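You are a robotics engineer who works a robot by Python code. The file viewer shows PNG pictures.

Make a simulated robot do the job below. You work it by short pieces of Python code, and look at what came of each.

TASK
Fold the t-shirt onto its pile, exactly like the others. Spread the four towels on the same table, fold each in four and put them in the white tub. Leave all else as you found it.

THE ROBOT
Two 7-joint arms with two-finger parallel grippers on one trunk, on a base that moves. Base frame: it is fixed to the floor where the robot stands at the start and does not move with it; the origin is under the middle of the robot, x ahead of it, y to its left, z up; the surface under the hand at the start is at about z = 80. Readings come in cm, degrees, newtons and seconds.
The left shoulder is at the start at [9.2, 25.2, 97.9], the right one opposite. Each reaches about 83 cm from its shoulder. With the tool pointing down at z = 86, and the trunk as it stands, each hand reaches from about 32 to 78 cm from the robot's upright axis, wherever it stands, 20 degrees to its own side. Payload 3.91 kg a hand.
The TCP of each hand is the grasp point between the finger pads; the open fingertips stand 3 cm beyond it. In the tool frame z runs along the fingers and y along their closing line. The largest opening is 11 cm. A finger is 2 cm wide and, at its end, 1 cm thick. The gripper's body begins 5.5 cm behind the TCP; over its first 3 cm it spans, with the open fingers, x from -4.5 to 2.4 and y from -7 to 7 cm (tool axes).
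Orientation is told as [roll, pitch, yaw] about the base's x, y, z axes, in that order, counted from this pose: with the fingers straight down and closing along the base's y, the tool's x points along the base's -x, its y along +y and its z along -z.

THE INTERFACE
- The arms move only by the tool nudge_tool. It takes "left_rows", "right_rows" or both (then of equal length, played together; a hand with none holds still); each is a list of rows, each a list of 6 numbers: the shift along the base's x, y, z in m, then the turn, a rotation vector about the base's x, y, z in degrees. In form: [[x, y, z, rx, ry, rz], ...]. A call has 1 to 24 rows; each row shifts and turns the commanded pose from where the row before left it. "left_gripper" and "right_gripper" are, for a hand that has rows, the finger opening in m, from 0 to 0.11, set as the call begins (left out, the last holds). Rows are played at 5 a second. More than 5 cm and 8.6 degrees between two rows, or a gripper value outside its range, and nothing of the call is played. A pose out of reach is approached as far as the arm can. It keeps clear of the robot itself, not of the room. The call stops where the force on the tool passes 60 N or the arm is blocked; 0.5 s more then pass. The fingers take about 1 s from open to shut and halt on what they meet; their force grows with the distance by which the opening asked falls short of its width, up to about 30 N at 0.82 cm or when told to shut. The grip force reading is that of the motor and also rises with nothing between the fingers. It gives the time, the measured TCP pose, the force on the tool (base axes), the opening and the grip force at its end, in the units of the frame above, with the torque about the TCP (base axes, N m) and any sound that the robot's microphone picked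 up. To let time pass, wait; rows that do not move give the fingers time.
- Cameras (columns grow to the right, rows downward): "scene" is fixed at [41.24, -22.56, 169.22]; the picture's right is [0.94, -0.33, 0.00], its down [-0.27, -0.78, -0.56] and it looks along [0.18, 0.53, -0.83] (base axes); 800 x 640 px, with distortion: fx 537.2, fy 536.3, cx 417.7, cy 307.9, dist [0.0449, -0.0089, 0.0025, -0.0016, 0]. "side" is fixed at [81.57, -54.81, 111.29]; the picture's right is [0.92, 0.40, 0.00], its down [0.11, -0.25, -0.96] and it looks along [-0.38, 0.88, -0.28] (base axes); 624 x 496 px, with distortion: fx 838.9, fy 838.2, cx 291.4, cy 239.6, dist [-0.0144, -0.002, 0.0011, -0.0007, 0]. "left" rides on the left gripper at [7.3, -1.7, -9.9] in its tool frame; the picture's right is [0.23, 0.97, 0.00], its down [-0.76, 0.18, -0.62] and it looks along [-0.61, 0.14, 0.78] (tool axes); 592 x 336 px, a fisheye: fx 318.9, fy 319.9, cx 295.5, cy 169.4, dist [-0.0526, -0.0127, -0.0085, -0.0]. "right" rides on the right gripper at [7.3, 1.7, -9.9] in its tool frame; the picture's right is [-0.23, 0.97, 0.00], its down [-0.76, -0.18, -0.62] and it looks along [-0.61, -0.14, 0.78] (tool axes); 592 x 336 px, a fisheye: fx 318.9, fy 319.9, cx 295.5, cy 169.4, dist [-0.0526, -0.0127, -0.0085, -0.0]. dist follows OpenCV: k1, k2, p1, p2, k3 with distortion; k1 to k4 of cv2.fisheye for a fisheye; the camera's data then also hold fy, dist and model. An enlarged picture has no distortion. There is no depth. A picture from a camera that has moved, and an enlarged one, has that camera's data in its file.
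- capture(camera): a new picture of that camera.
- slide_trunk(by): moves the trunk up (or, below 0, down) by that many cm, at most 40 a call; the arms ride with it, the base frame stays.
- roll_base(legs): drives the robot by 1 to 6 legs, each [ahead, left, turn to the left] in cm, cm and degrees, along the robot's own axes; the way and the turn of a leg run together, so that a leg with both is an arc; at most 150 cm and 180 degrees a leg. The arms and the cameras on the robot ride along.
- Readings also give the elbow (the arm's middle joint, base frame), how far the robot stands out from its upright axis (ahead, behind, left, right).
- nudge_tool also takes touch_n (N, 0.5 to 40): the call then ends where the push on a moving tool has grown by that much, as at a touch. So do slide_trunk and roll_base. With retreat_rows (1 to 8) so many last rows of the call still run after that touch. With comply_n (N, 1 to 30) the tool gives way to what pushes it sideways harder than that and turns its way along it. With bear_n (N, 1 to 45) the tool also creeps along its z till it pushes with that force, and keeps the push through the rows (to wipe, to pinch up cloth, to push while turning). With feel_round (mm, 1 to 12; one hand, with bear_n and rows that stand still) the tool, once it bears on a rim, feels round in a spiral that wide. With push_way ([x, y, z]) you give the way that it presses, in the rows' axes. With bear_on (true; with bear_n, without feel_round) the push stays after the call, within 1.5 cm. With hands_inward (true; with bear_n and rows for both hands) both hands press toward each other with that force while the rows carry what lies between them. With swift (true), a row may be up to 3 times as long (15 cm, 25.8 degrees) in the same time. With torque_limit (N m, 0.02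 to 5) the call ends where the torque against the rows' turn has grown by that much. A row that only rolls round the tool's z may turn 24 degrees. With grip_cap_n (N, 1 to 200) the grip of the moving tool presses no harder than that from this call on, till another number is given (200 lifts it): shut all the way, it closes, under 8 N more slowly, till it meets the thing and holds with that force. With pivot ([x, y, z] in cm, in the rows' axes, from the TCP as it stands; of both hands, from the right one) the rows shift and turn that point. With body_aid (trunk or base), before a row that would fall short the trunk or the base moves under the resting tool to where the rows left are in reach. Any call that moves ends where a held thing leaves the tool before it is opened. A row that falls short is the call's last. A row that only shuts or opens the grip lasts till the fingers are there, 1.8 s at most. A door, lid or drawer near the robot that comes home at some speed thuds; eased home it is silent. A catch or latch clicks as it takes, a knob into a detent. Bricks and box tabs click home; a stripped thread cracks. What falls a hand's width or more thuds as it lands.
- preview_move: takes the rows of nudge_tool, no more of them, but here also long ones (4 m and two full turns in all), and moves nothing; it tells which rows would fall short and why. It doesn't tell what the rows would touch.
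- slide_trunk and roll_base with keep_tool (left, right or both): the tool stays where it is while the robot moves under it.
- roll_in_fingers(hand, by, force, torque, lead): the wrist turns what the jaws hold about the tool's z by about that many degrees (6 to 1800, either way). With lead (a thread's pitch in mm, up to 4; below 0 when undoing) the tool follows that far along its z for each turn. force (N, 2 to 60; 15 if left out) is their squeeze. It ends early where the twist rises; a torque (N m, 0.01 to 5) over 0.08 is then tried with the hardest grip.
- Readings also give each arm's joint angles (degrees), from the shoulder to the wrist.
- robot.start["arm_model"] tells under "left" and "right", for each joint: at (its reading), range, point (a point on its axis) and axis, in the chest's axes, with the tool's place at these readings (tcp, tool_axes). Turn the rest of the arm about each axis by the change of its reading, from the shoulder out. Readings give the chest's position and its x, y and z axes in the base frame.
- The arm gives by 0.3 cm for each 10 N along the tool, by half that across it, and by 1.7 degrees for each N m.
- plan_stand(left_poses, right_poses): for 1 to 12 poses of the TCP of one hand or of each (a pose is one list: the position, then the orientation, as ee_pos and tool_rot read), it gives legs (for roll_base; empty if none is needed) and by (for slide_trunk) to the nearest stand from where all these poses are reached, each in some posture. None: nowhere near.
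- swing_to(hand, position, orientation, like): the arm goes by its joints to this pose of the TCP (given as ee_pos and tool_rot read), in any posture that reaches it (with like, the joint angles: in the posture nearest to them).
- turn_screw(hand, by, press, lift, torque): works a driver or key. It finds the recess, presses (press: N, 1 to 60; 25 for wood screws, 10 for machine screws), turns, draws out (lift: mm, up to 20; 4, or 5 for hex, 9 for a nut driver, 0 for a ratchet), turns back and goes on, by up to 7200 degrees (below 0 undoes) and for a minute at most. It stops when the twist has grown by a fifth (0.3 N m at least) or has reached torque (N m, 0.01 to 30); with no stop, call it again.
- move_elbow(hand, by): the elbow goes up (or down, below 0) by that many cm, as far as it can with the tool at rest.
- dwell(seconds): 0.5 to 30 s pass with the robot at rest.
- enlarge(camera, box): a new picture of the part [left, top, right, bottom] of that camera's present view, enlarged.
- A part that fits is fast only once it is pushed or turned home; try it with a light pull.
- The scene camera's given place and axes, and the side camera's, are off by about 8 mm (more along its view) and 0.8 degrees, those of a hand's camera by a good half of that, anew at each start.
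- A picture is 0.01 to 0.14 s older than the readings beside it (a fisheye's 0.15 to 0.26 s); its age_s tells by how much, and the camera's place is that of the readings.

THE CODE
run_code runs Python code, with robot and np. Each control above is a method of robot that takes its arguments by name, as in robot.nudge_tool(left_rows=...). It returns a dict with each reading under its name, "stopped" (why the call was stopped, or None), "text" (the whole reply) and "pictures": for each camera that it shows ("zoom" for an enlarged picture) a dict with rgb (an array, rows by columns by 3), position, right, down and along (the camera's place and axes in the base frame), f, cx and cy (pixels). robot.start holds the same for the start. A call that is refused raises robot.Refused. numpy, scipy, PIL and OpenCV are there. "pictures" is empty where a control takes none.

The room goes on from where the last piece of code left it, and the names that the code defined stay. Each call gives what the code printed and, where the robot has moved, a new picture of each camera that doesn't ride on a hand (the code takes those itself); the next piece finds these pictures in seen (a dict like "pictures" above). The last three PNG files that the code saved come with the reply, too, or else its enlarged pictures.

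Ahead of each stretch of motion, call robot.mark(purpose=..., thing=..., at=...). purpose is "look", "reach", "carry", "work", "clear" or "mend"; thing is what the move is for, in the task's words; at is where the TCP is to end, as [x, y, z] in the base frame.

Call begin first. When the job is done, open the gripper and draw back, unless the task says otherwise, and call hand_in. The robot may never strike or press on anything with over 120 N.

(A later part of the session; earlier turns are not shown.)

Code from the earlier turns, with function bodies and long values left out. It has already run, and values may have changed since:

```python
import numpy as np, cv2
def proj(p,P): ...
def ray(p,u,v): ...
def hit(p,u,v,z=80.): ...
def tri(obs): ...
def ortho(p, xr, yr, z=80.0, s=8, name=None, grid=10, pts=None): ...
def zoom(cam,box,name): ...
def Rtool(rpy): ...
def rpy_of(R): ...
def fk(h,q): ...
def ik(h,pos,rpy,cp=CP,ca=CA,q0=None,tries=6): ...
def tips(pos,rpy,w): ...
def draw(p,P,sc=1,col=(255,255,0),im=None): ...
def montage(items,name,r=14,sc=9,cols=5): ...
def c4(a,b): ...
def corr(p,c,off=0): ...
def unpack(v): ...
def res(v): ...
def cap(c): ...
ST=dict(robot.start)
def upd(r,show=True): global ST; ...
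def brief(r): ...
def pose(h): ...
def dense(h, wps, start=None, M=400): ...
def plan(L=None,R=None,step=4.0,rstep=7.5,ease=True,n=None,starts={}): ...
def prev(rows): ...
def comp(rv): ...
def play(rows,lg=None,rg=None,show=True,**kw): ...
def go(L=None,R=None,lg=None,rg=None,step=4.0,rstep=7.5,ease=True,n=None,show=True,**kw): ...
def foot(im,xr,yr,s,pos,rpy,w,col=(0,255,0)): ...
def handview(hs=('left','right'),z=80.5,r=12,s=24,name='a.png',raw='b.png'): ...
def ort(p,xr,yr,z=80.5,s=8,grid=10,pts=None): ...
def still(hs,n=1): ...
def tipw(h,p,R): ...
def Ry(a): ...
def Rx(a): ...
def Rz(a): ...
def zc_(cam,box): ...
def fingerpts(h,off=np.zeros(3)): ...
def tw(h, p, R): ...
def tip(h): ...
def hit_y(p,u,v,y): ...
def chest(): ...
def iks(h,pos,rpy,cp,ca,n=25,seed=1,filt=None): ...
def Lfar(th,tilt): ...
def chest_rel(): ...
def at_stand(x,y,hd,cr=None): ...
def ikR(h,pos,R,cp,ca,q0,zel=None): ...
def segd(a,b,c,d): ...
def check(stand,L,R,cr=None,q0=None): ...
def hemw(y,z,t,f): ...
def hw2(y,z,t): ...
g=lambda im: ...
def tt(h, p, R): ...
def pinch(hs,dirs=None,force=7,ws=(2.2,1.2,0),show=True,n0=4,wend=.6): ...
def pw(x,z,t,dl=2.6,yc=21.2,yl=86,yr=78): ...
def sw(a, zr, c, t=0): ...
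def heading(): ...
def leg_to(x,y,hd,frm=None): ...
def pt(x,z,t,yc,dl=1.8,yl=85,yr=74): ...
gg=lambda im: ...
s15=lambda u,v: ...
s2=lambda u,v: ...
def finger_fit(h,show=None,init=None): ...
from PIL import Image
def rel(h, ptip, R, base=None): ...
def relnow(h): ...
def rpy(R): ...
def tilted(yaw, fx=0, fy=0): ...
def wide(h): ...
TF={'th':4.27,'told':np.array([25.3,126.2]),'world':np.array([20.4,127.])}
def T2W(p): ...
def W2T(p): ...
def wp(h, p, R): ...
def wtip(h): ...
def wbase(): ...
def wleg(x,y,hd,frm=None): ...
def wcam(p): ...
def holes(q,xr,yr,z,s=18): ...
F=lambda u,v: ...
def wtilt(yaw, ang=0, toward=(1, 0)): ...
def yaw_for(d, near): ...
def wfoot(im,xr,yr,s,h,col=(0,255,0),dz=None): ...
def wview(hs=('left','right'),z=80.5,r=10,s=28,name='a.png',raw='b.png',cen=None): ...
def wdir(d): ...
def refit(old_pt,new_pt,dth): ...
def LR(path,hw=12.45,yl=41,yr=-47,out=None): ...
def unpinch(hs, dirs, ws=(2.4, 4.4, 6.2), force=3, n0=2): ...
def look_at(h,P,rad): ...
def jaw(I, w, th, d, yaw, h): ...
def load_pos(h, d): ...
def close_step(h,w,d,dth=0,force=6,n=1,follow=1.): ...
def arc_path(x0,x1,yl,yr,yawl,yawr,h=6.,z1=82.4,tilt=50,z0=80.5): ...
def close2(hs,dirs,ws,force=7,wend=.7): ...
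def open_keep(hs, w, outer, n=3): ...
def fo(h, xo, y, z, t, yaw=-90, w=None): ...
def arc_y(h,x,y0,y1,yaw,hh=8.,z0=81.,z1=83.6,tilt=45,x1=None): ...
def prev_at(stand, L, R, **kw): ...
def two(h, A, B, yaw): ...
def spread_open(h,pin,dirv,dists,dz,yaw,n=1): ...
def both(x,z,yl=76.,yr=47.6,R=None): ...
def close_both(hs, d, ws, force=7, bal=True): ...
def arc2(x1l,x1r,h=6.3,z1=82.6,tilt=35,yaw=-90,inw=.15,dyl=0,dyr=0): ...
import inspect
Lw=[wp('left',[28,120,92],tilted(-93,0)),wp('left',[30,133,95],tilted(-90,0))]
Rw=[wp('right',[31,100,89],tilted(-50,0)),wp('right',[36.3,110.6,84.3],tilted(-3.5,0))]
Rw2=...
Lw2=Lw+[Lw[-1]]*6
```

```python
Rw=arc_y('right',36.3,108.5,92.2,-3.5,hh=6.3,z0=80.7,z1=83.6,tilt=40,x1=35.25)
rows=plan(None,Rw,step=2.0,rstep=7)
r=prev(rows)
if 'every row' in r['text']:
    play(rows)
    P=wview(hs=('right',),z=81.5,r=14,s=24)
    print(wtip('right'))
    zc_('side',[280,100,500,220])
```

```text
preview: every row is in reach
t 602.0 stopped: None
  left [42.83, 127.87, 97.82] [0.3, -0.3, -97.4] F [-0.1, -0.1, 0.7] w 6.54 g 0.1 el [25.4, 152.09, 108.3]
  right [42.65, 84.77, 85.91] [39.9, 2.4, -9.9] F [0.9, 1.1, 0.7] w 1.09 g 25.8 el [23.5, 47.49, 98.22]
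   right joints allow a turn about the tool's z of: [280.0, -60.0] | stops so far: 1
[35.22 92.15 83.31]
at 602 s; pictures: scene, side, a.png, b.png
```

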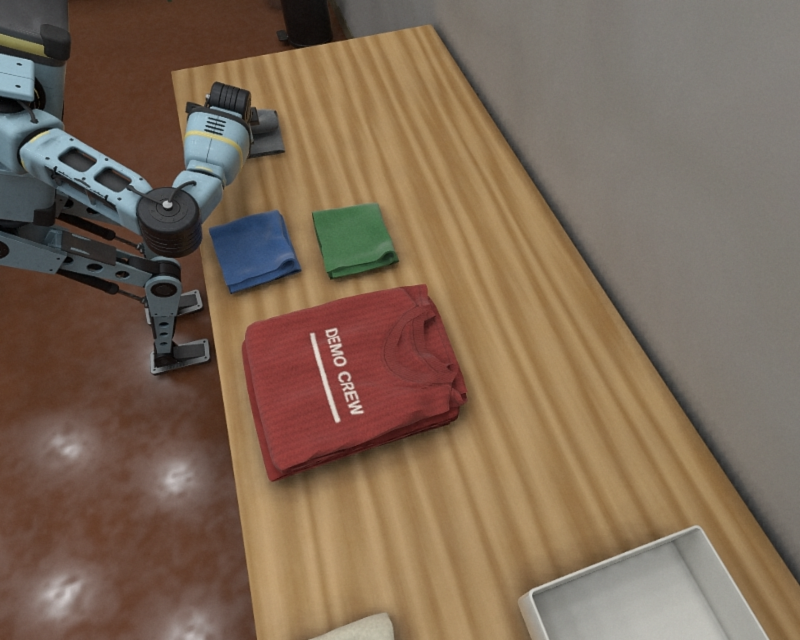

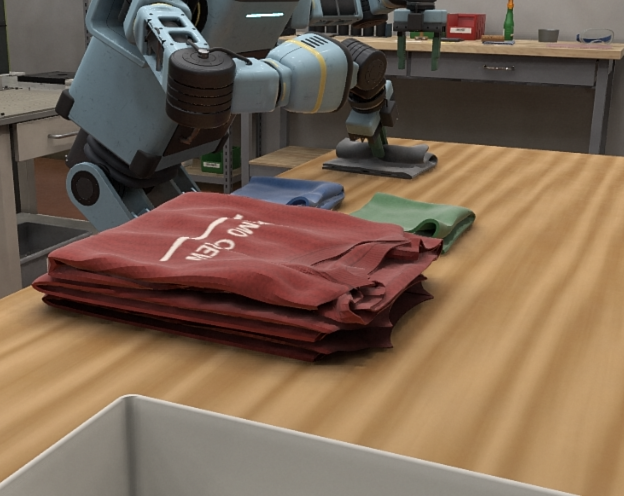

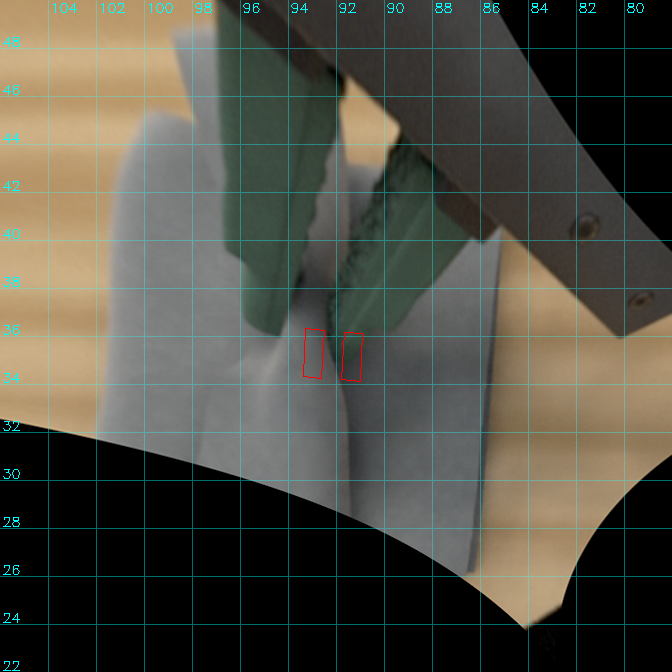

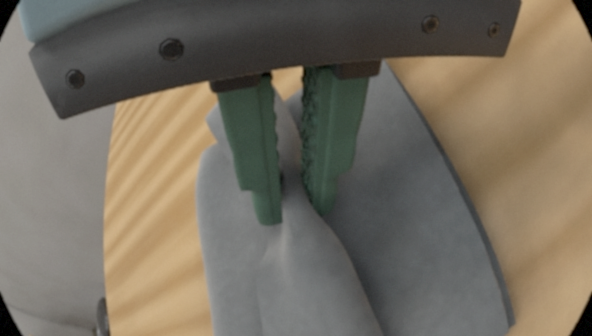

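```python
open_keep(['right'],3.6,(0,.77,.64),n=2)
t=wtip('right'); print(t)
go(None,[wp('right',[35.2,t[1]-1.0,86.6],tilted(-3.5,0,28)),wp('right',[35.4,95.2,88.3],tilted(-3.5,0,8)),wp('right',[35.5,97.2,87.5],tilted(-3.5,0,-4))],step=2.6)
P=wview(hs=('right',),z=82.5,r=14,s=24)
print(wtip('right'))
pz=zc_('side',[280,100,500,220])
```

```text
[35.3  93.05 84.06]
t 605.3 stopped: None
  left [42.84, 127.85, 97.82] [0.3, -0.3, -97.4] F [-0.1, -0.2, 0.5] w 6.54 g 0.1 el [25.49, 152.1, 108.18]
  right [43.81, 91.91, 90.78] [-3.9, 0.0, -10.7] F [0.5, 0.3, 0.2] w 3.59 g 0.0 el [36.2, 63.39, 107.41]
   right joints allow a turn about the tool's z of: [260.0, -80.0] | stops so far: 1
[35.47 97.25 87.49]
at 605 s; pictures: scene, side, a.png, b.png
```

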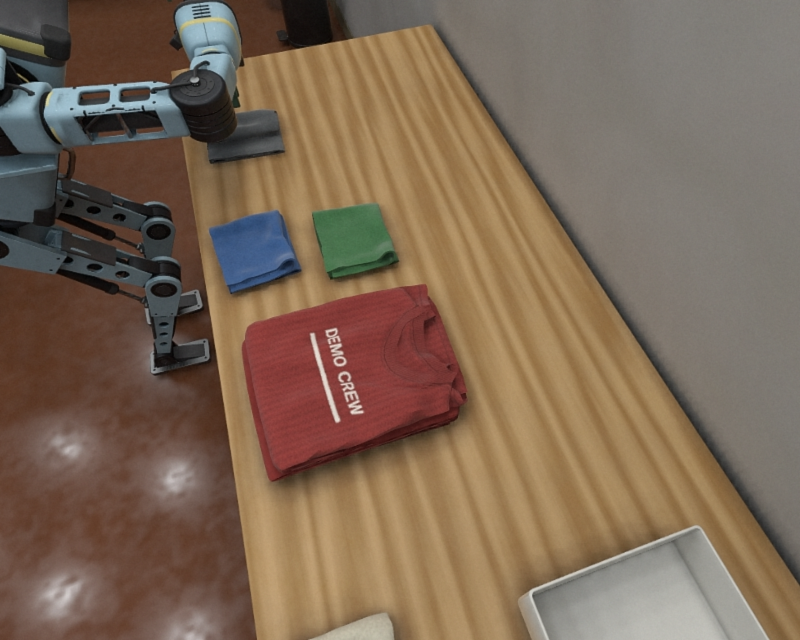

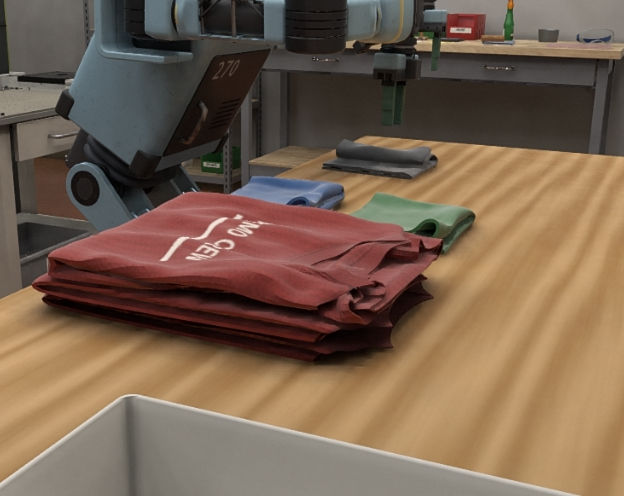

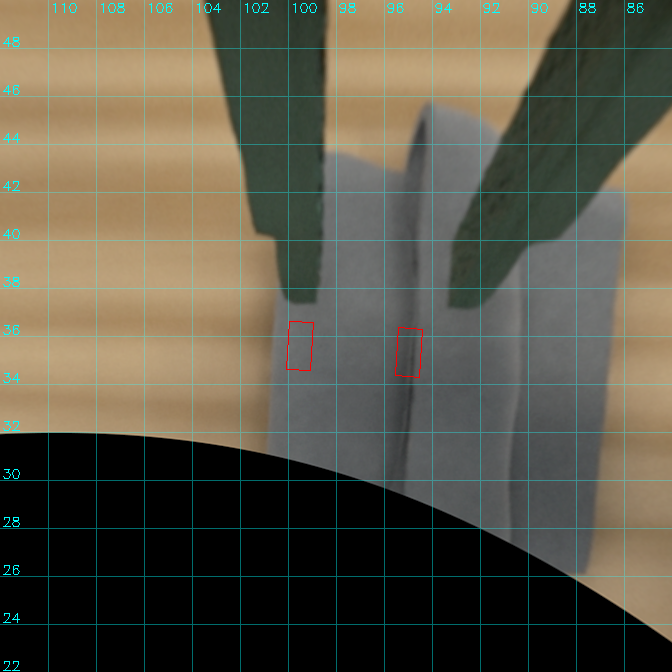

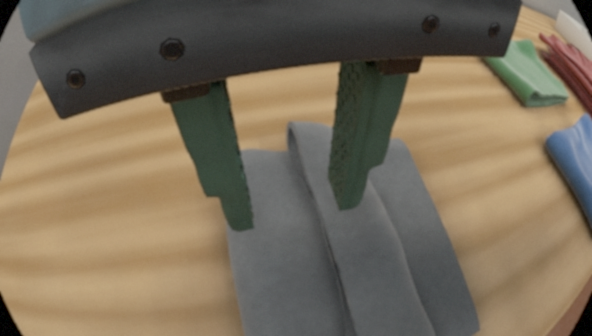

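```python
Rn=tilted(-3.5,0,-4)
go(None,[wp('right',[35.5,97.6,84.5],Rn),wp('right',[35.5,97.45,81.65],Rn)],rg=.5,step=1.6)
play(still(['right'],2),bear_n=4)
t=wtip('right'); print(t)
spread_open('right',t+[.05,.75,-.1],(-.06,-1),(4,7,9.5),(.4,.6,.7),-3.5)
P=wview(hs=('right',),z=82,r=14,s=24)
```

```text
t 606.9 stopped: None
  left [42.83, 127.87, 97.82] [0.3, -0.3, -97.4] F [-0.3, -0.3, 0.3] w 6.54 g 0.1 el [25.41, 152.1, 108.2]
  right [43.92, 92.12, 84.95] [-4.0, -0.6, -10.7] F [0.5, 0.2, 1.7] w 0.48 g 0.0 el [36.01, 63.59, 104.29]
   right joints allow a turn about the tool's z of: [260.0, -80.0] | stops so far: 1
t 607.9 stopped: None
  left [42.83, 127.87, 97.82] [0.3, -0.3, -97.4] F [-0.1, -0.3, 0.5] w 6.54 g 0.0 el [25.41, 152.1, 108.2]
  right [43.92, 92.14, 84.86] [-4.0, -0.6, -10.7] F [0.2, 0.1, 2.3] w 0.48 g 0.1 el [36.01, 63.59, 104.29]
   right joints allow a turn about the tool's z of: [260.0, -80.0] | stops so far: 1
[35.58 97.48 81.57]
4 [35.46 96.22 81.69] [0.3, 0.8, 2.2] 1.0
7 [35.42 94.66 81.73] [0.2, 0.1, 2.4] 1.0
9.5 [35.39 93.54 81.81] [-0.1, -0.5, 1.9] -0.2
at 610 s; pictures: scene, side, a.png, b.png
```

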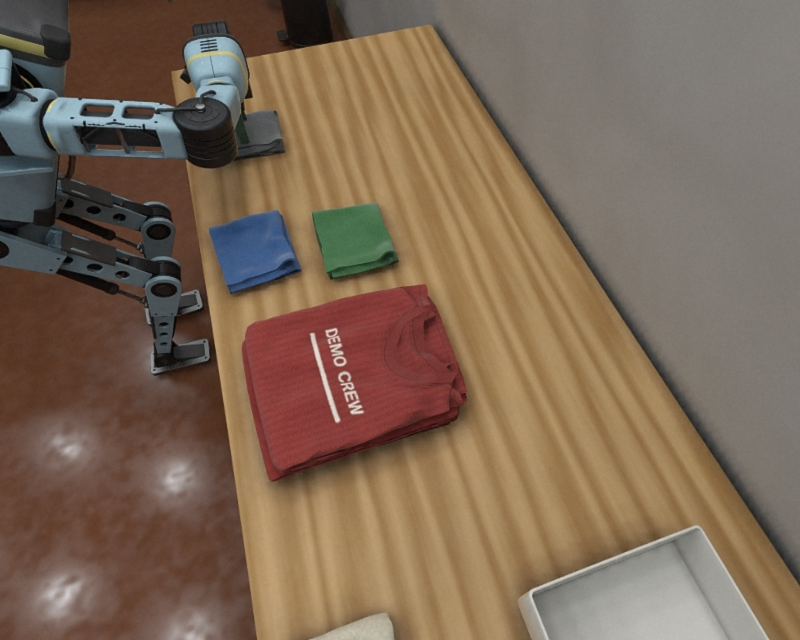

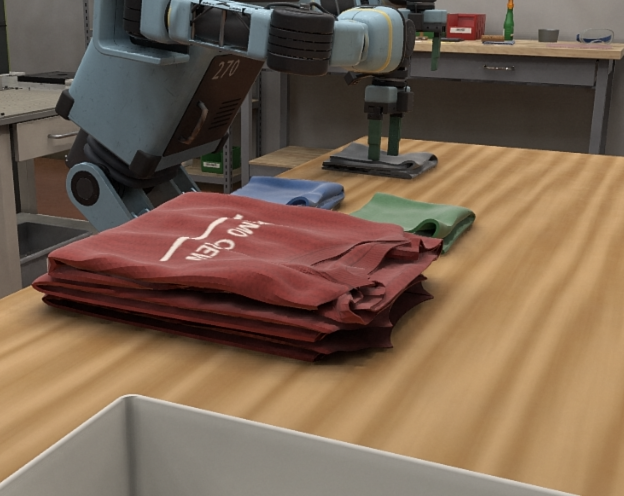

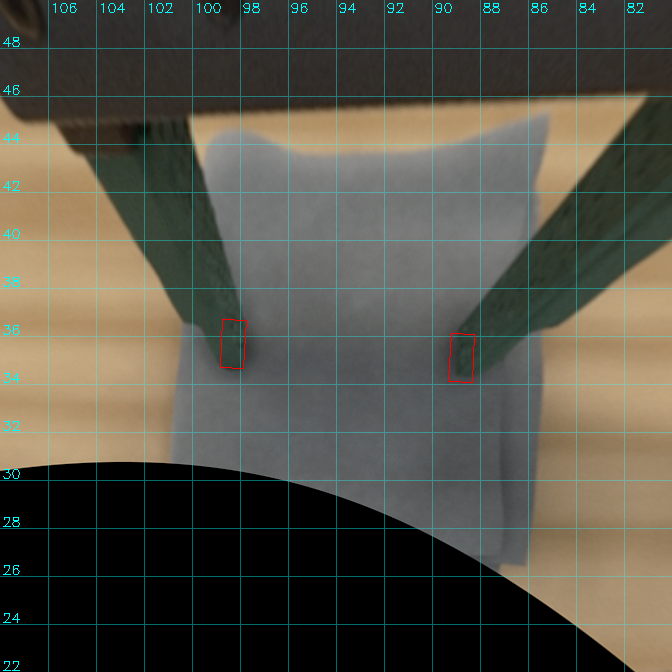

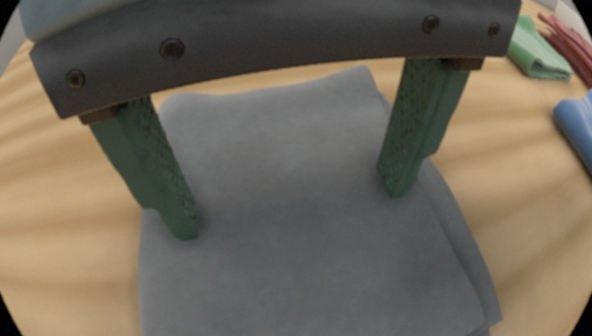

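```python
a=robot.enlarge(camera='side',box=[300,115,460,205])['pictures']['zoom']['rgb']
Image.fromarray(g(a)).save('a.png')
a=robot.enlarge(camera='side',box=[210,160,490,280])['pictures']['zoom']['rgb']
Image.fromarray(g(a)).save('b.png')
a=robot.enlarge(camera='scene',box=[190,90,420,310])['pictures']['zoom']['rgb']
Image.fromarray(g(a)).save('c.png')
```

```text
at 610 s; pictures: a.png, b.png, c.png
```

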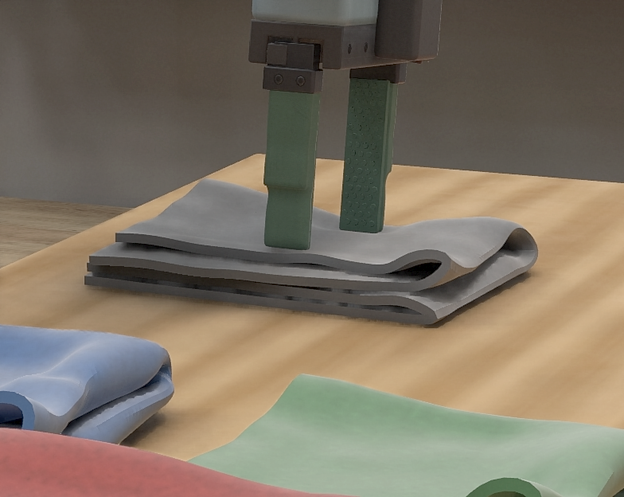

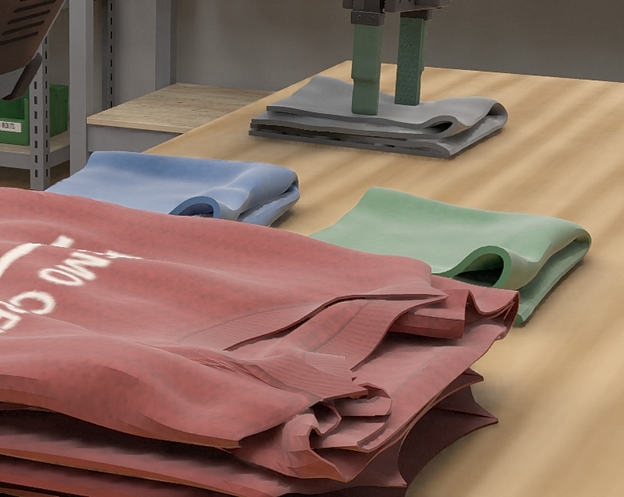

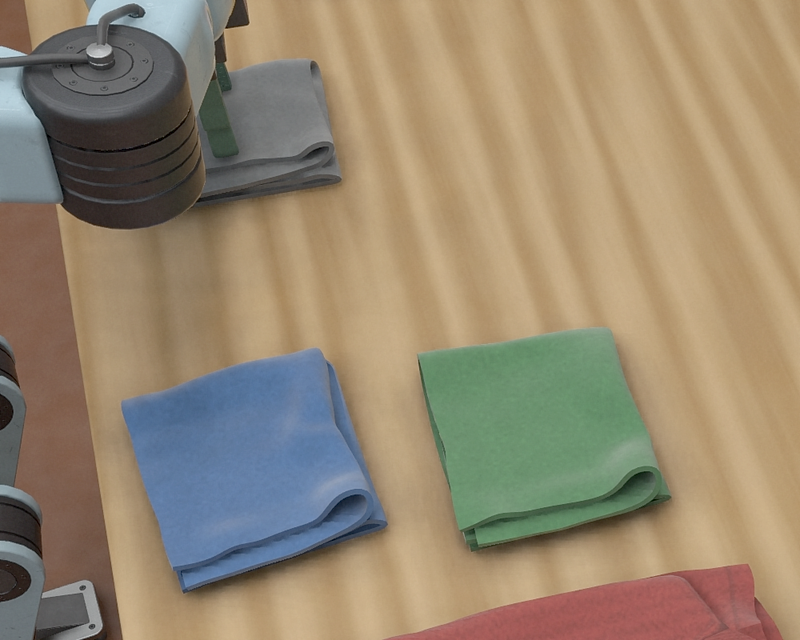

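```python
t=wtip('right'); Rc=Rz(TF['th'])@pose('right')[1]
print(t, np.round(Rc,2), np.round(tilted(-3.5,0,-4),2))
R_now=pose('right')[1]
w1=(pose('right')[0]+np.r_[wdir((-1,0))*10.4,0], Rz(3.0)@R_now)
rows=plan(None,[w1],step=1.8)
print(rows['right'].round(3))
r=prev(rows)
```

```text
[35.39 93.54 81.81] [[-1.    0.06  0.  ]
 [ 0.06  1.   -0.08]
 [-0.01 -0.08 -1.  ]] [[-1.    0.06  0.  ]
 [ 0.06  1.   -0.07]
 [-0.   -0.07 -1.  ]]
[[-0.01  0.    0.   -0.    0.    0.27]
 [-0.02  0.    0.    0.   -0.    0.46]
 [-0.02  0.    0.    0.   -0.    0.54]
 [-0.02  0.    0.   -0.    0.    0.54]
 [-0.02  0.    0.    0.   -0.    0.54]
 [-0.01  0.    0.    0.    0.    0.43]
 [-0.01  0.    0.    0.   -0.    0.22]]
preview: every row is in reach
at 610 s; pictures: scene, side
```

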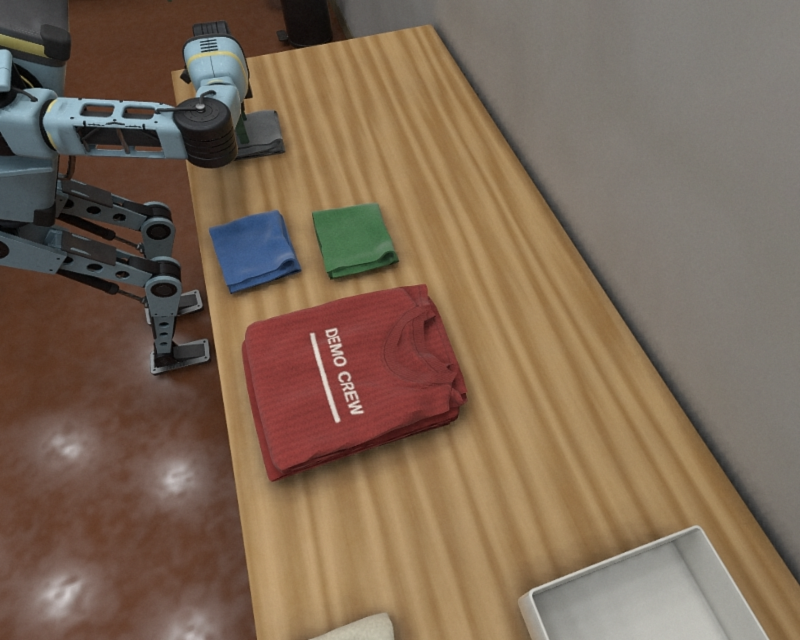

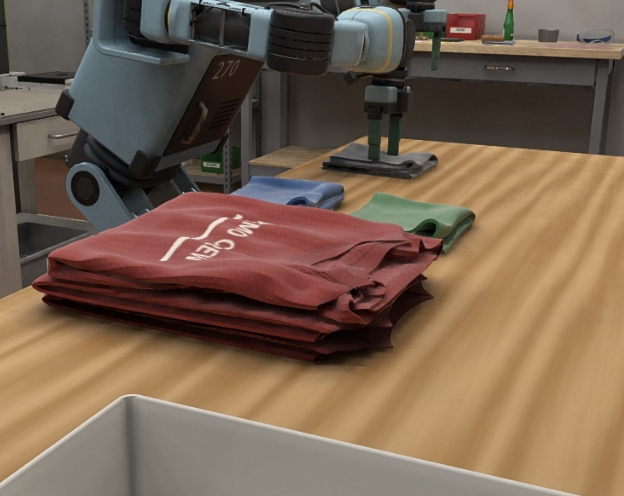

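```python
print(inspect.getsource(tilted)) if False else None
from scipy.spatial.transform import Rotation as Rot
def orient(Rm):
    R0=np.diag([-1.,1,-1]); return Rot.from_matrix(Rm@R0.T).as_euler('xyz',degrees=True)
print(orient(pose('right')[1]),ST['right_tool_rot'])
Rg=tilted(-90,78); print(np.round(Rg,2))
def pz_(w): return np.r_[w[0],orient(w[1])].tolist()
for tl in (60,78):
    r=robot.plan_stand(left_poses=[pz_(wp('left',[19.6,92,81],tilted(-90,tl))),pz_(wp('left',[13,92,81],tilted(-90,tl)))],right_poses=[pz_(wp('right',[19.6,55,81],tilted(-90,tl))),pz_(wp('right',[32,55,82],tilted(-90,15)))])
    print(r['text'])
print(ST.get('chest_pos'),[k for k in ST])
```

```text
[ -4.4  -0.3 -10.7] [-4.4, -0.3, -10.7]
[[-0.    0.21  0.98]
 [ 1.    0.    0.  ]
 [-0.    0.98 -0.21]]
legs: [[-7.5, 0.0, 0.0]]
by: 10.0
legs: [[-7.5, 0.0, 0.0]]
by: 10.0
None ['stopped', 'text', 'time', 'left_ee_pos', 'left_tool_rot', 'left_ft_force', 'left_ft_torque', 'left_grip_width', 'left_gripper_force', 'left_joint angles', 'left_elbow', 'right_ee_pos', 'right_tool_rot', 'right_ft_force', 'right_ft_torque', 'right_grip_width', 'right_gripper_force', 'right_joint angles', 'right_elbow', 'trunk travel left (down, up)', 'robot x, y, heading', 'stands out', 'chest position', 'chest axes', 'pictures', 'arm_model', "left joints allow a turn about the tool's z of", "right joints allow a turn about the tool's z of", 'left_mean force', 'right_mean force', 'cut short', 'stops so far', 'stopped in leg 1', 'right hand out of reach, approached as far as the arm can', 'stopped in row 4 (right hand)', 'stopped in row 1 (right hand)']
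at 610 s; pictures: scene, side
```

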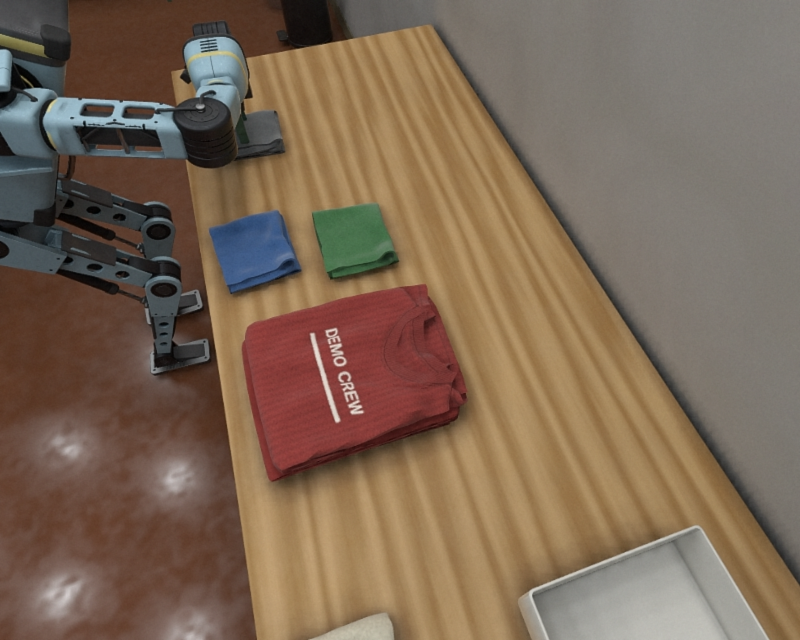

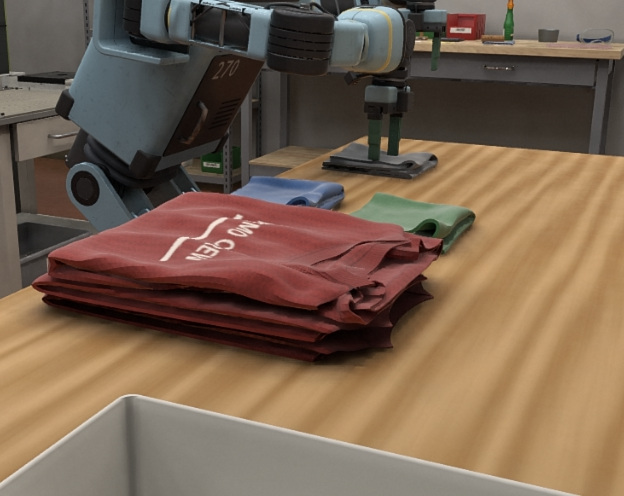

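```python
for st in [(-22,74,0),(-27,74,0),(-32,74,0)]:
    Lw=[wp('left',[20,100,92],tilted(-90,30)),wp('left',[13,92,82],tilted(-90,78)),wp('left',[19.6,92,81],tilted(-90,78)),wp('left',[17,92,90],tilted(-90,60)),wp('left',[15,92,105],tilted(-90,20))]
    Rw=[wp('right',[31,55,86],tilted(-90,20)),wp('right',[20,55,83],tilted(-90,30)),wp('right',[17,55,81],tilted(-90,78)),wp('right',[19.6,55,81],tilted(-90,78)),wp('right',[15,55,105],tilted(-90,20))]
    print(st); r=prev_at(st,Lw,Rw)
print(ST['stands out'],ST['chest position'],ST['trunk travel left (down, up)'])
```

```text
(-22, 74, 0)
preview: left hand would fall short: row 6, 7, 8, 9, 10, 11, 12, 13, 14, 15, 16, 17, 18 (row 6: joint 4 at its end (1 is at the shoulder); short by 1.0 cm and 3.0 degrees; another posture of the arm reaches the last pose; with body_aid the robot looks for a place from which the rows are in reach)
right hand would fall short: row 10, 11, 12, 13, 14, 15, 16, 17, 18, 19 (row 10: joint 4 at its end (1 is at the shoulder); short by 1.3 cm and 2.0 degrees; another posture of the arm reaches the last pose; with body_aid the robot looks for a place from which the rows are in reach)
(-27, 74, 0)
preview: left hand would fall short: row 8, 9, 10, 11, 12, 13, 14, 15, 16, 17 (row 8: joint 4 at its end (1 is at the shoulder); short by 5.6 cm and 13.0 degrees; another posture of the arm reaches the last pose; with body_aid the robot looks for a place from which the rows are in reach)
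right hand would fall short: row 11, 12, 13, 14, 15, 16, 17, 18, 19 (row 11: joint 4 at its end (1 is at the shoulder); short by 0.3 cm and 1.0 degrees; another posture of the arm reaches the last pose; with body_aid the robot looks for a place from which the rows are in reach)
(-32, 74, 0)
preview: left hand would fall short: row 9, 10, 15, 16, 17 (row 9: joint 4 at its end (1 is at the shoulder); short by 5.4 cm and 12.0 degrees; another posture of the arm reaches the last pose; with body_aid the robot looks for a place from which the rows are in reach)
right hand would fall short: row 12, 13, 14, 15, 16 (row 12: joint 5 at its end (1 is at the shoulder); short by 1.5 cm and 10.0 degrees; another posture of the arm reaches the last pose; with body_aid the robot looks for a place from which the rows are in reach)
[50.0, 31.0, 63.0, 40.0] [4.98, 97.95, 109.35] [-34.8, 16.7]
at 610 s; pictures: scene, side
```

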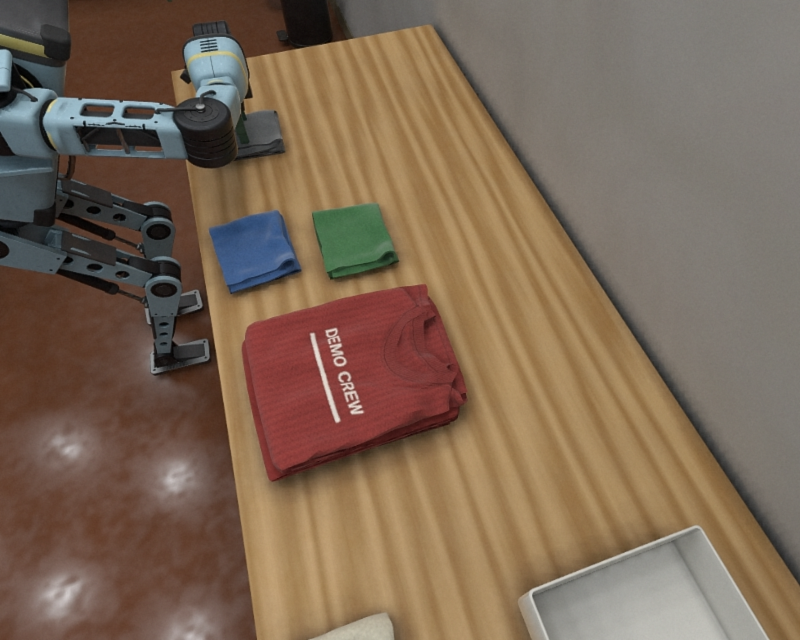

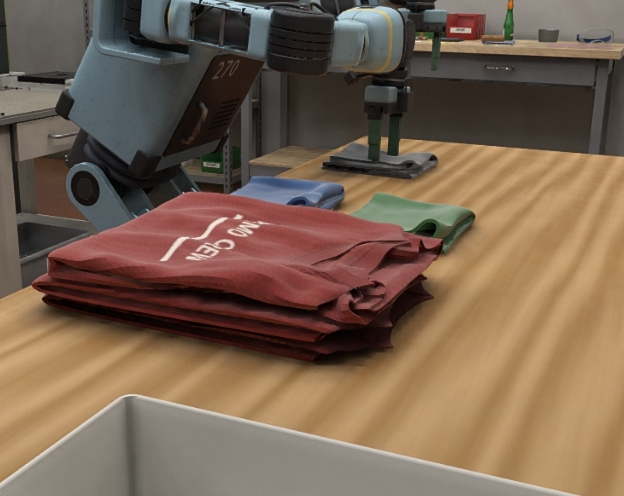

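```python
for st in [(-37,74,0),(-42,74,0)]:
  for tl in (70,80):
    Lw=[wp('left',[20,100,92],tilted(-90,30)),wp('left',[14,92,82],tilted(-90,tl)),wp('left',[19.6,92,81],tilted(-90,tl)),wp('left',[19,92,90],tilted(-90,55)),wp('left',[15,92,105],tilted(-90,20))]
    Rw=[wp('right',[31,55,86],tilted(-90,25)),wp('right',[20,55,83],tilted(-90,30)),wp('right',[18,55,81],tilted(-90,tl)),wp('right',[19.6,55,81],tilted(-90,tl)),wp('right',[15,55,105],tilted(-90,20))]
    print(st,tl); r=prev_at(st,Lw,Rw)
am=robot.start['arm_model']
for h in ('left','right'):
    print(h, am[h] if not isinstance(am[h],dict) else {k:(v if k!='joints' else [ (j['at'],j['range'],j['point'],j['axis']) for j in v]) for k,v in am[h].items()})
print(ST['left_joint angles'],ST['right_joint angles'],ST['chest axes'])
```

```text
(-37, 74, 0) 70
preview: right hand would fall short: row 13, 14, 15, 16 (row 13: joint 5 at its end (1 is at the shoulder); short by 1.0 cm and 8.0 degrees; another posture of the arm reaches the last pose; with body_aid the robot looks for a place from which the rows are in reach)
(-37, 74, 0) 80
preview: right hand would fall short: row 12, 13, 14, 15, 16 (row 12: joint 5 at its end (1 is at the shoulder); short by 1.6 cm and 14.0 degrees; another posture of the arm reaches the last pose; with body_aid the robot looks for a place from which the rows are in reach)
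(-42, 74, 0) 70
preview: right hand would fall short: row 13, 14, 15, 16 (row 13: joint 5 at its end (1 is at the shoulder); short by 0.7 cm and 6.0 degrees; another posture of the arm reaches the last pose; with body_aid the robot looks for a place from which the rows are in reach)
(-42, 74, 0) 80
preview: right hand would fall short: row 12, 13, 14, 15, 16 (row 12: joint 5 at its end (1 is at the shoulder); short by 1.3 cm and 11.0 degrees; another posture of the arm reaches the last pose; with body_aid the robot looks for a place from which the rows are in reach)
left {'at': [19.05, 114.56, 36.36, 119.65, 118.7, -92.09, 41.99], 'range': [[-66.0, 170.0], [-23.0, 147.0], [-147.0, 147.0], [2.0, 144.0], [-164.0, 164.0], [-115.0, 115.0], [-172.0, 172.0]], 'point': [[2.0, 18.2, 0.0], [2.0, 25.2, 0.0], [0.65, 34.28, 3.92], [-0.76, 54.73, 15.39], [5.41, 50.21, 22.25], [17.44, 36.34, 32.22], [20.72, 36.32, 27.81]], 'axis': [[0.0, -1.0, 0.0], [0.9452, 0.0, 0.3265], [0.1357, -0.9095, -0.3928], [0.7995, 0.3347, -0.4987], [-0.5756, 0.6641, -0.4771], [-0.5343, -0.7472, -0.3953], [-0.5976, 0.0032, 0.8018]], 'slides': [False, False, False, False, False, False, False], 'tcp': [28.79, 36.27, 16.99], 'tool_axes': [[-0.8018, -0.0059, -0.5976], [-0.0028, 1.0, -0.0061], [0.5976, -0.0032, -0.8018]]}
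right {'at': [148.54, 5.12, -66.83, 85.06, -68.88, 115.4, -91.23], 'range': [[-66.0, 170.0], [-23.0, 147.0], [-147.0, 147.0], [2.0, 144.0], [-164.0, 164.0], [-115.0, 115.0], [-172.0, 172.0]], 'point': [[2.0, -18.2, 0.0], [2.0, -25.2, 0.0], [7.19, -26.09, 8.48], [18.42, -25.43, 29.1], [17.62, -17.04, 34.98], [12.47, 1.86, 42.24], [15.8, 1.84, 37.87]], 'axis': [[0.0, -1.0, 0.0], [0.853, 0.0, -0.5219], [0.5198, -0.0893, 0.8496], [-0.8025, -0.3919, 0.4499], [-0.2469, 0.9046, 0.3475], [-0.7958, 0.0154, -0.6054], [0.6054, -0.0031, -0.7959]], 'slides': [False, False, False, False, False, False, False], 'tcp': [23.97, 1.8, 27.12], 'tool_axes': [[-0.7959, -0.006, -0.6054], [-0.003, 1.0, -0.0061], [0.6054, -0.0031, -0.7959]]}
[115.4, 71.8, -67.1, 125.1, 98.8, -105.0, -37.4] [113.9, 21.5, -89.5, 106.7, -97.1, 94.3, -90.0] [[0.8533, -0.0883, -0.5139], [0.1027, 0.9947, -0.0002], [0.5112, -0.0526, 0.8579]]
at 610 s; pictures: scene, side
```

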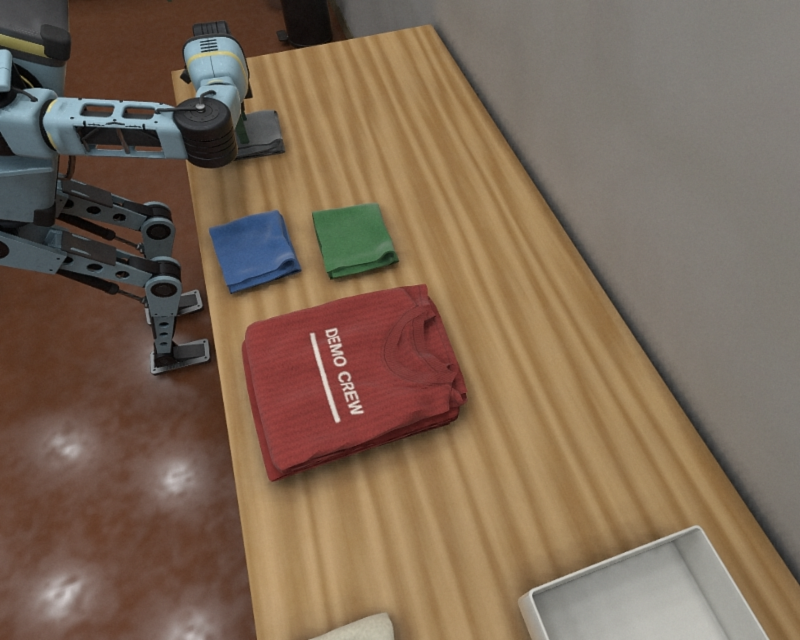

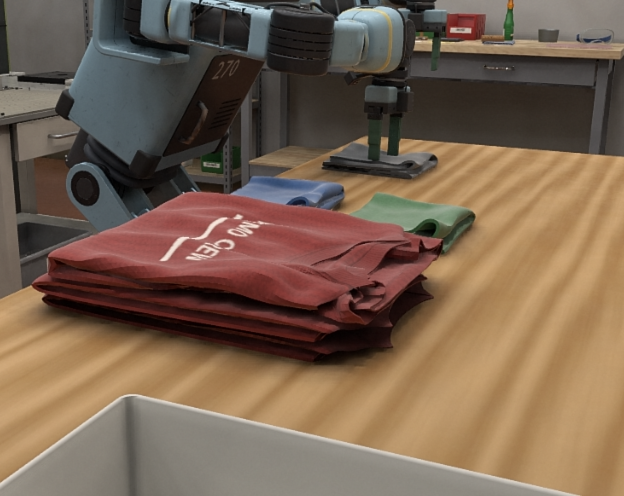

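```python
robot.mark(purpose="carry",thing="grey towel",at=w1[0].tolist())
play(rows,bear_n=4.5)
P=wview(hs=('right',),z=82,r=14,s=24)
print(wtip('right'))
a=robot.enlarge(camera='side',box=[250,115,410,205])['pictures']['zoom']['rgb']
Image.fromarray(g(a)).save('c.png')
```

```text
t 612.3 stopped: None
  left [42.84, 127.87, 97.81] [0.3, -0.3, -97.4] F [0.3, 0.0, 0.6] w 6.54 g 0.0 el [25.41, 152.1, 108.2]
  right [32.87, 89.55, 84.85] [-4.2, 0.0, -7.9] F [2.1, 0.1, 3.8] w 8.57 g 0.0 el [34.6, 60.11, 103.19]
   right joints allow a turn about the tool's z of: [250.0, -100.0] | stops so far: 1
[24.92 93.52 81.56]
at 612 s; pictures: scene, side, a.png, b.png, c.png
```

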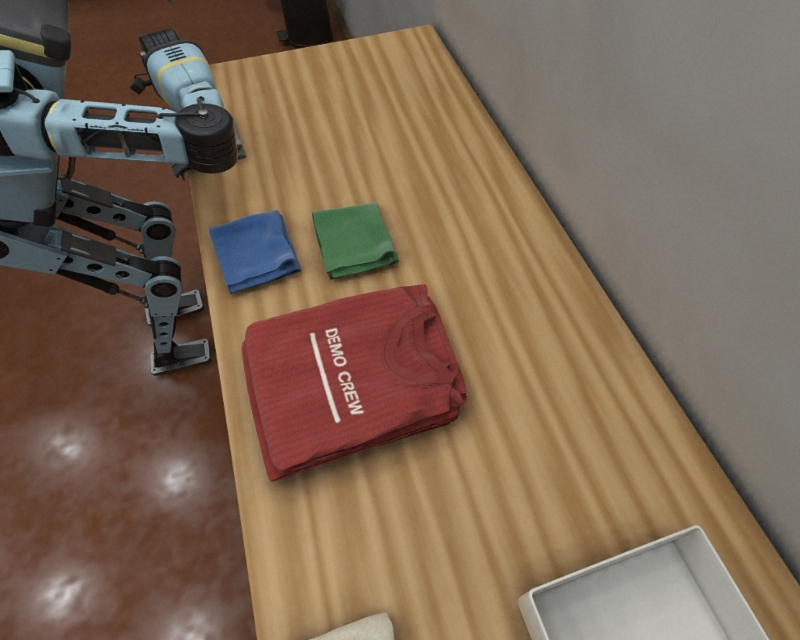

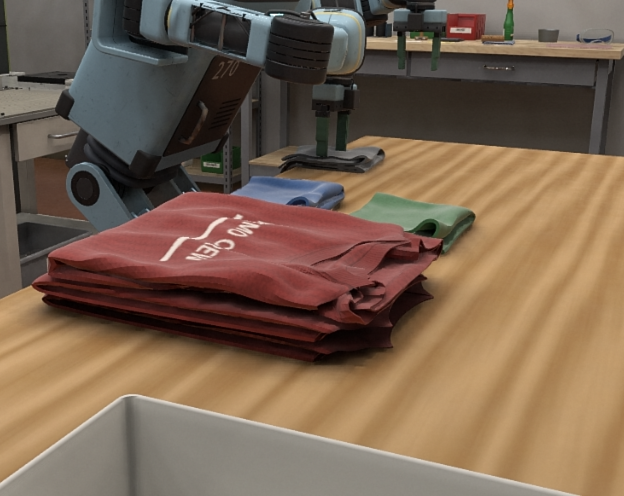

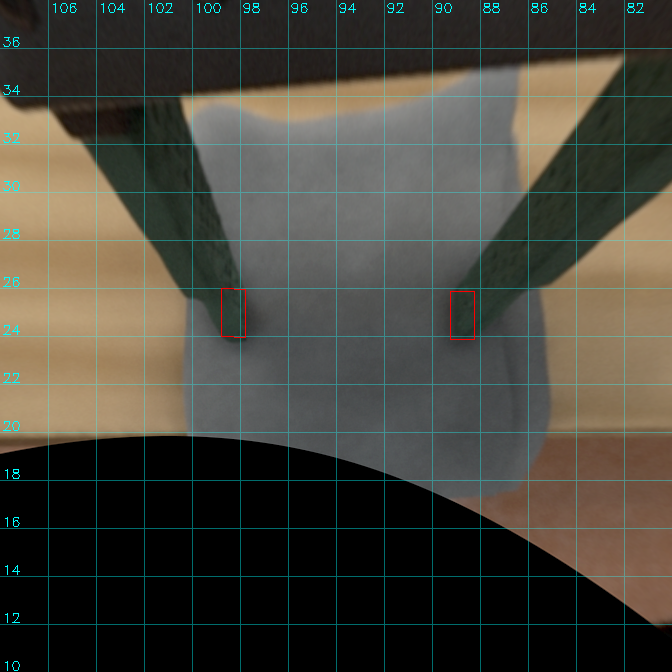

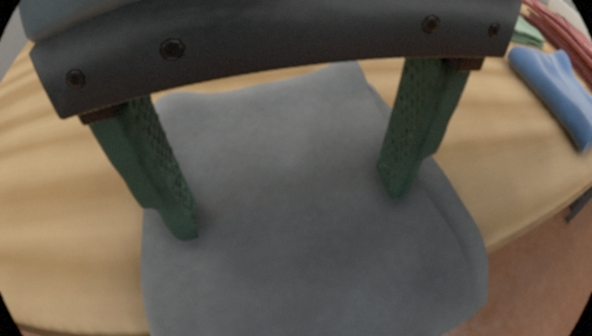

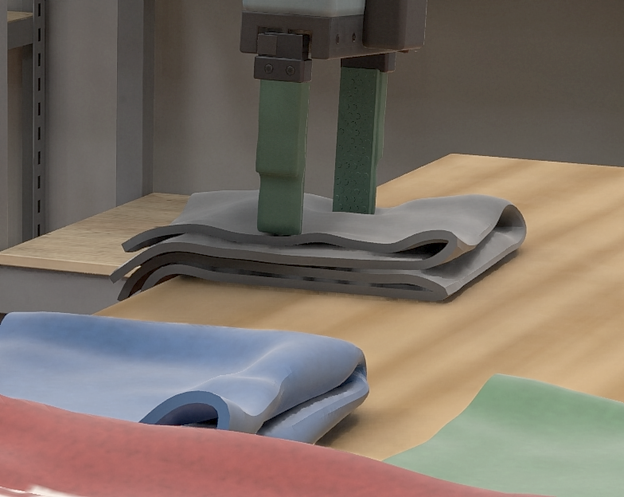

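```python
p=wcam(cap('left'))
Image.fromarray(g(p['rgb'][::-1,::-1])).resize((1184,672)).save('a.png')
z=look_at('left',[19,93,80],14)
print(type(z))
```

```text
<class 'dict'>
at 612 s; pictures: a.png
```

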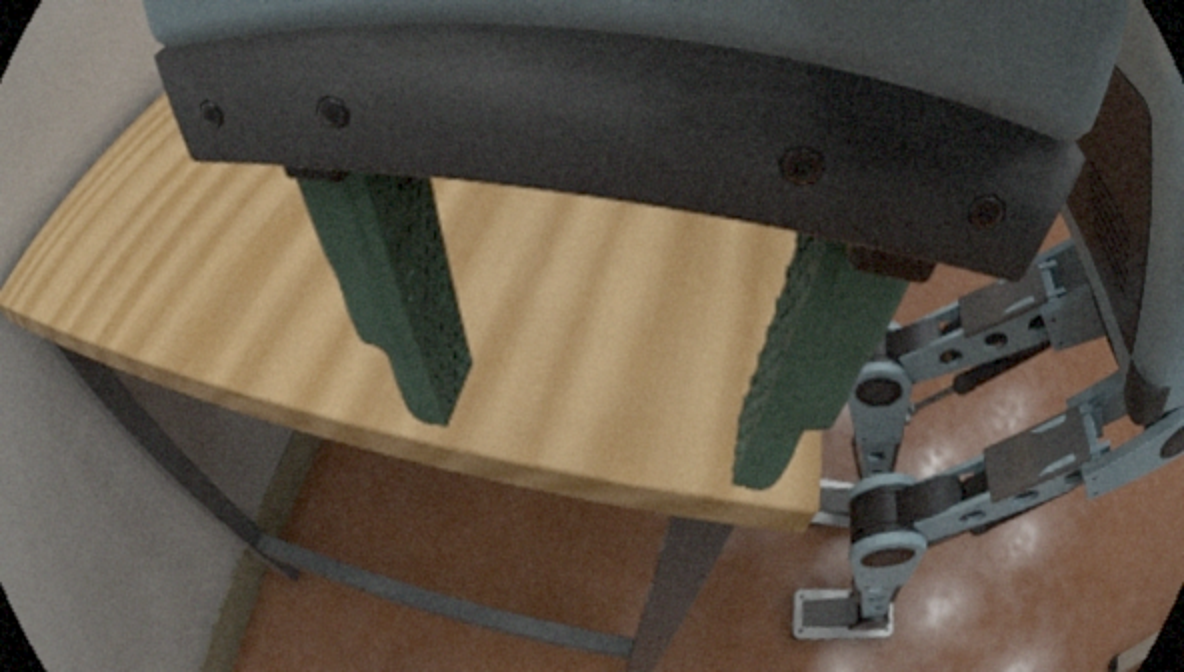

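```python
import io,contextlib
def q(st,Lw,Rw):
    with contextlib.redirect_stdout(io.StringIO()):
        r=prev_at(st,Lw,Rw)
    t=r['text']; 
    return 'OK' if 'every row' in t else ' | '.join(x[:6]+x[x.find('(')+1:x.find('degrees')] for x in t.split('\n'))
def hd(tl,head=0,yaw=-90): return Rz(head)@tilted(yaw,tl)
for sx,sy,dz,head,tl in [(-37,74,10,0,80),(-37,74,0,20,80),(-37,84,0,0,80),(-37,84,0,15,80),(-37,84,10,0,80),(-32,88,0,10,80),(-37,74,15,0,85),(-37,64,0,0,80)]:
    Rw=[wp('right',[30,55,88+dz],hd(20)),wp('right',[20,55,84+dz],hd(30,head)),wp('right',[16,55,81+dz],hd(tl,head)),wp('right',[19.6,55,81+dz],hd(tl,head)),wp('right',[15,55,105+dz],hd(20))]
    print((sx,sy,dz,head,tl),q((sx,sy,0),None,Rw))
```

```text
(-37, 74, 10, 0, 80) right row 15: joint 5 at its end (1 is at the shoulder); short by 0.7 cm and 6.0 
(-37, 74, 0, 20, 80) right row 17: joint 5 at its end (1 is at the shoulder); short by 3.2 cm and 11.0 
(-37, 84, 0, 0, 80) right row 14: joint 5 at its end (1 is at the shoulder); short by 1.5 cm and 9.0 
(-37, 84, 0, 15, 80) OK
(-37, 84, 10, 0, 80) right row 11: joint 5 at its end (1 is at the shoulder); short by 1.2 cm and 12.0 
(-32, 88, 0, 10, 80) OK
(-37, 74, 15, 0, 85) right row 11: joint 4, 5 at its end (1 is at the shoulder); short by 0.8 cm and 9.0 
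(-37, 64, 0, 0, 80) right row 14: joint 3, 5 at its end (1 is at the shoulder); short by 2.7 cm and 8.0
at 612 s; pictures: scene, side
```

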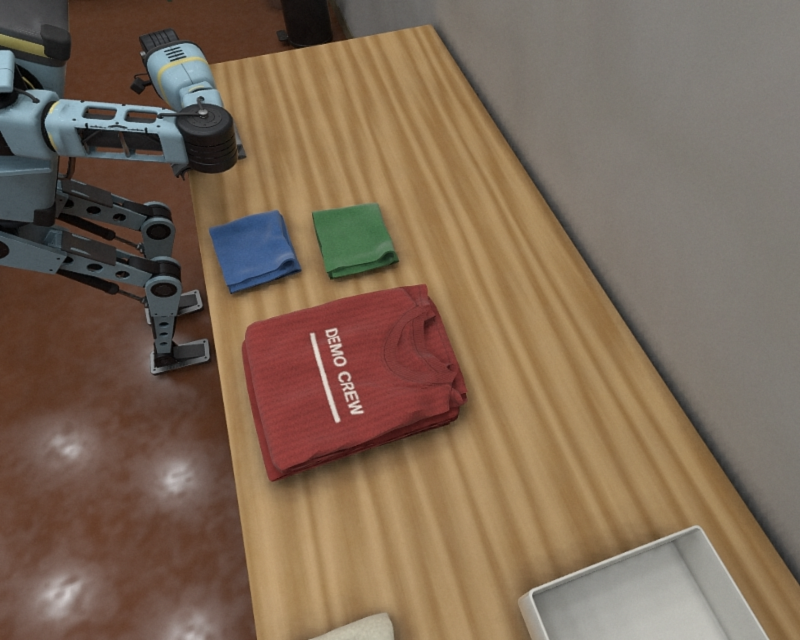

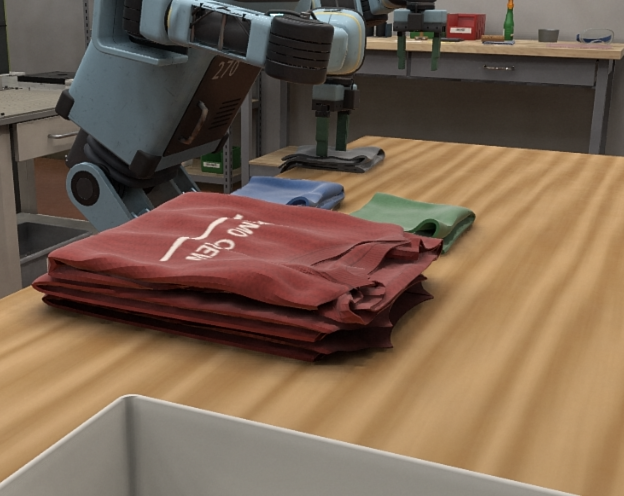

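```python
from scipy.optimize import least_squares
def fk(h,qq):
    m=am[h]; Rm=np.eye(3); t=np.zeros(3); pts=[]
    for i in range(7):
        a=np.array(m['axis'][i]); p=np.array(m['point'][i]); pts.append(Rm@p+t)
        Ri=Rot.from_rotvec(a/np.linalg.norm(a)*np.radians(qq[i]-m['at'][i])).as_matrix()
        t=t+Rm@(p-Ri@p); Rm=Rm@Ri
    return Rm@np.array(m['tcp'])+t, Rm@np.array(m['tool_axes']).T, pts
C=np.array(ST['chest axes']).T; c0=np.array(ST['chest position'])
for h in('left','right'):
    p,Rm,pts=fk(h,ST[h+'_joint angles']); print(h,(C@p+c0).round(1),ST[h+'_ee_pos'],orient(C@Rm).round(1),(C@pts[3]+c0).round(1),ST[h+'_elbow'])
def chest_at(st,dz=0):
    b=wbase(); M=Rz(st[2]-b[2]); cw=T2W(c0); Cw=Rz(TF['th'])@C
    return M@(cw-[b[0],b[1],0])+[st[0],st[1],dz], M@Cw
def fam(h,tip,Rw_,st,dz=0,q0=None,j3s=None):
    cp,Cw=chest_at(st,dz); P=Cw.T@(np.array(tip)-3*Rw_[:,2]-cp); Rt=Cw.T@Rw_; out=[]
    s=1 if h=='right' else -1
    q0=np.array(q0 if q0 is not None else ([90,20,-60,100,-120,60,-90] if h=='right' else [90,20,-60*s,100,120,-60,-90]),float)
    for j2 in (0,10,20,30,45,60,75):
        def f(x):
            qq=np.r_[x[0],j2,x[1:]]; p,Rm,_=fk(h,qq); return np.r_[p-P,np.degrees(Rot.from_matrix(Rm@Rt.T).as_rotvec())*.3]
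        r=least_squares(f,np.r_[q0[0],q0[2:]]); qq=np.r_[r.x[0],j2,r.x[1:]]
        if r.cost<.01: q0=qq; out.append((qq.round(0).astype(int).tolist(),(Cw@fk(h,qq)[2][3]+cp).round(0).tolist()))
    return out
for h,y,st in (('right',55,(-37,74,0)),('left',93,(-37,74,0))):
    print(h)
    for o in fam(h,[19.6,y,81],hd(82),st,q0=ST[h+'_joint angles']): print(o)
```

```text
left [ 42.8 127.9  97.8] [42.84, 127.87, 97.81] [  0.3  -0.2 -97.4] [ 25.4 152.1 108.2] [25.41, 152.1, 108.2]
right [32.9 89.5 84.8] [32.87, 89.55, 84.85] [-4.1  0.  -8. ] [ 34.6  60.1 103.2] [34.6, 60.11, 103.19]
right
([136, 0, -169, 121, -176, 98, 80], [3.0, 50.0, 114.0])
([133, 10, -162, 121, -183, 98, 69], [3.0, 44.0, 112.0])
([129, 20, -154, 121, -190, 97, 58], [2.0, 39.0, 110.0])
([122, 30, -143, 121, -197, 94, 45], [0.0, 34.0, 106.0])
([98, 45, -112, 121, -210, 84, 22], [-6.0, 27.0, 97.0])
left
([135, 0, -168, 120, 5, -98, 80], [3.0, 99.0, 114.0])
([133, 10, -161, 120, -3, -98, 68], [3.0, 104.0, 112.0])
([128, 20, -153, 120, -10, -97, 57], [2.0, 110.0, 110.0])
([121, 30, -142, 120, -18, -94, 44], [0.0, 114.0, 106.0])
([95, 45, -108, 120, -31, -83, 19], [-7.0, 121.0, 96.0])
at 612 s; pictures: none, as the robot has not moved
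```

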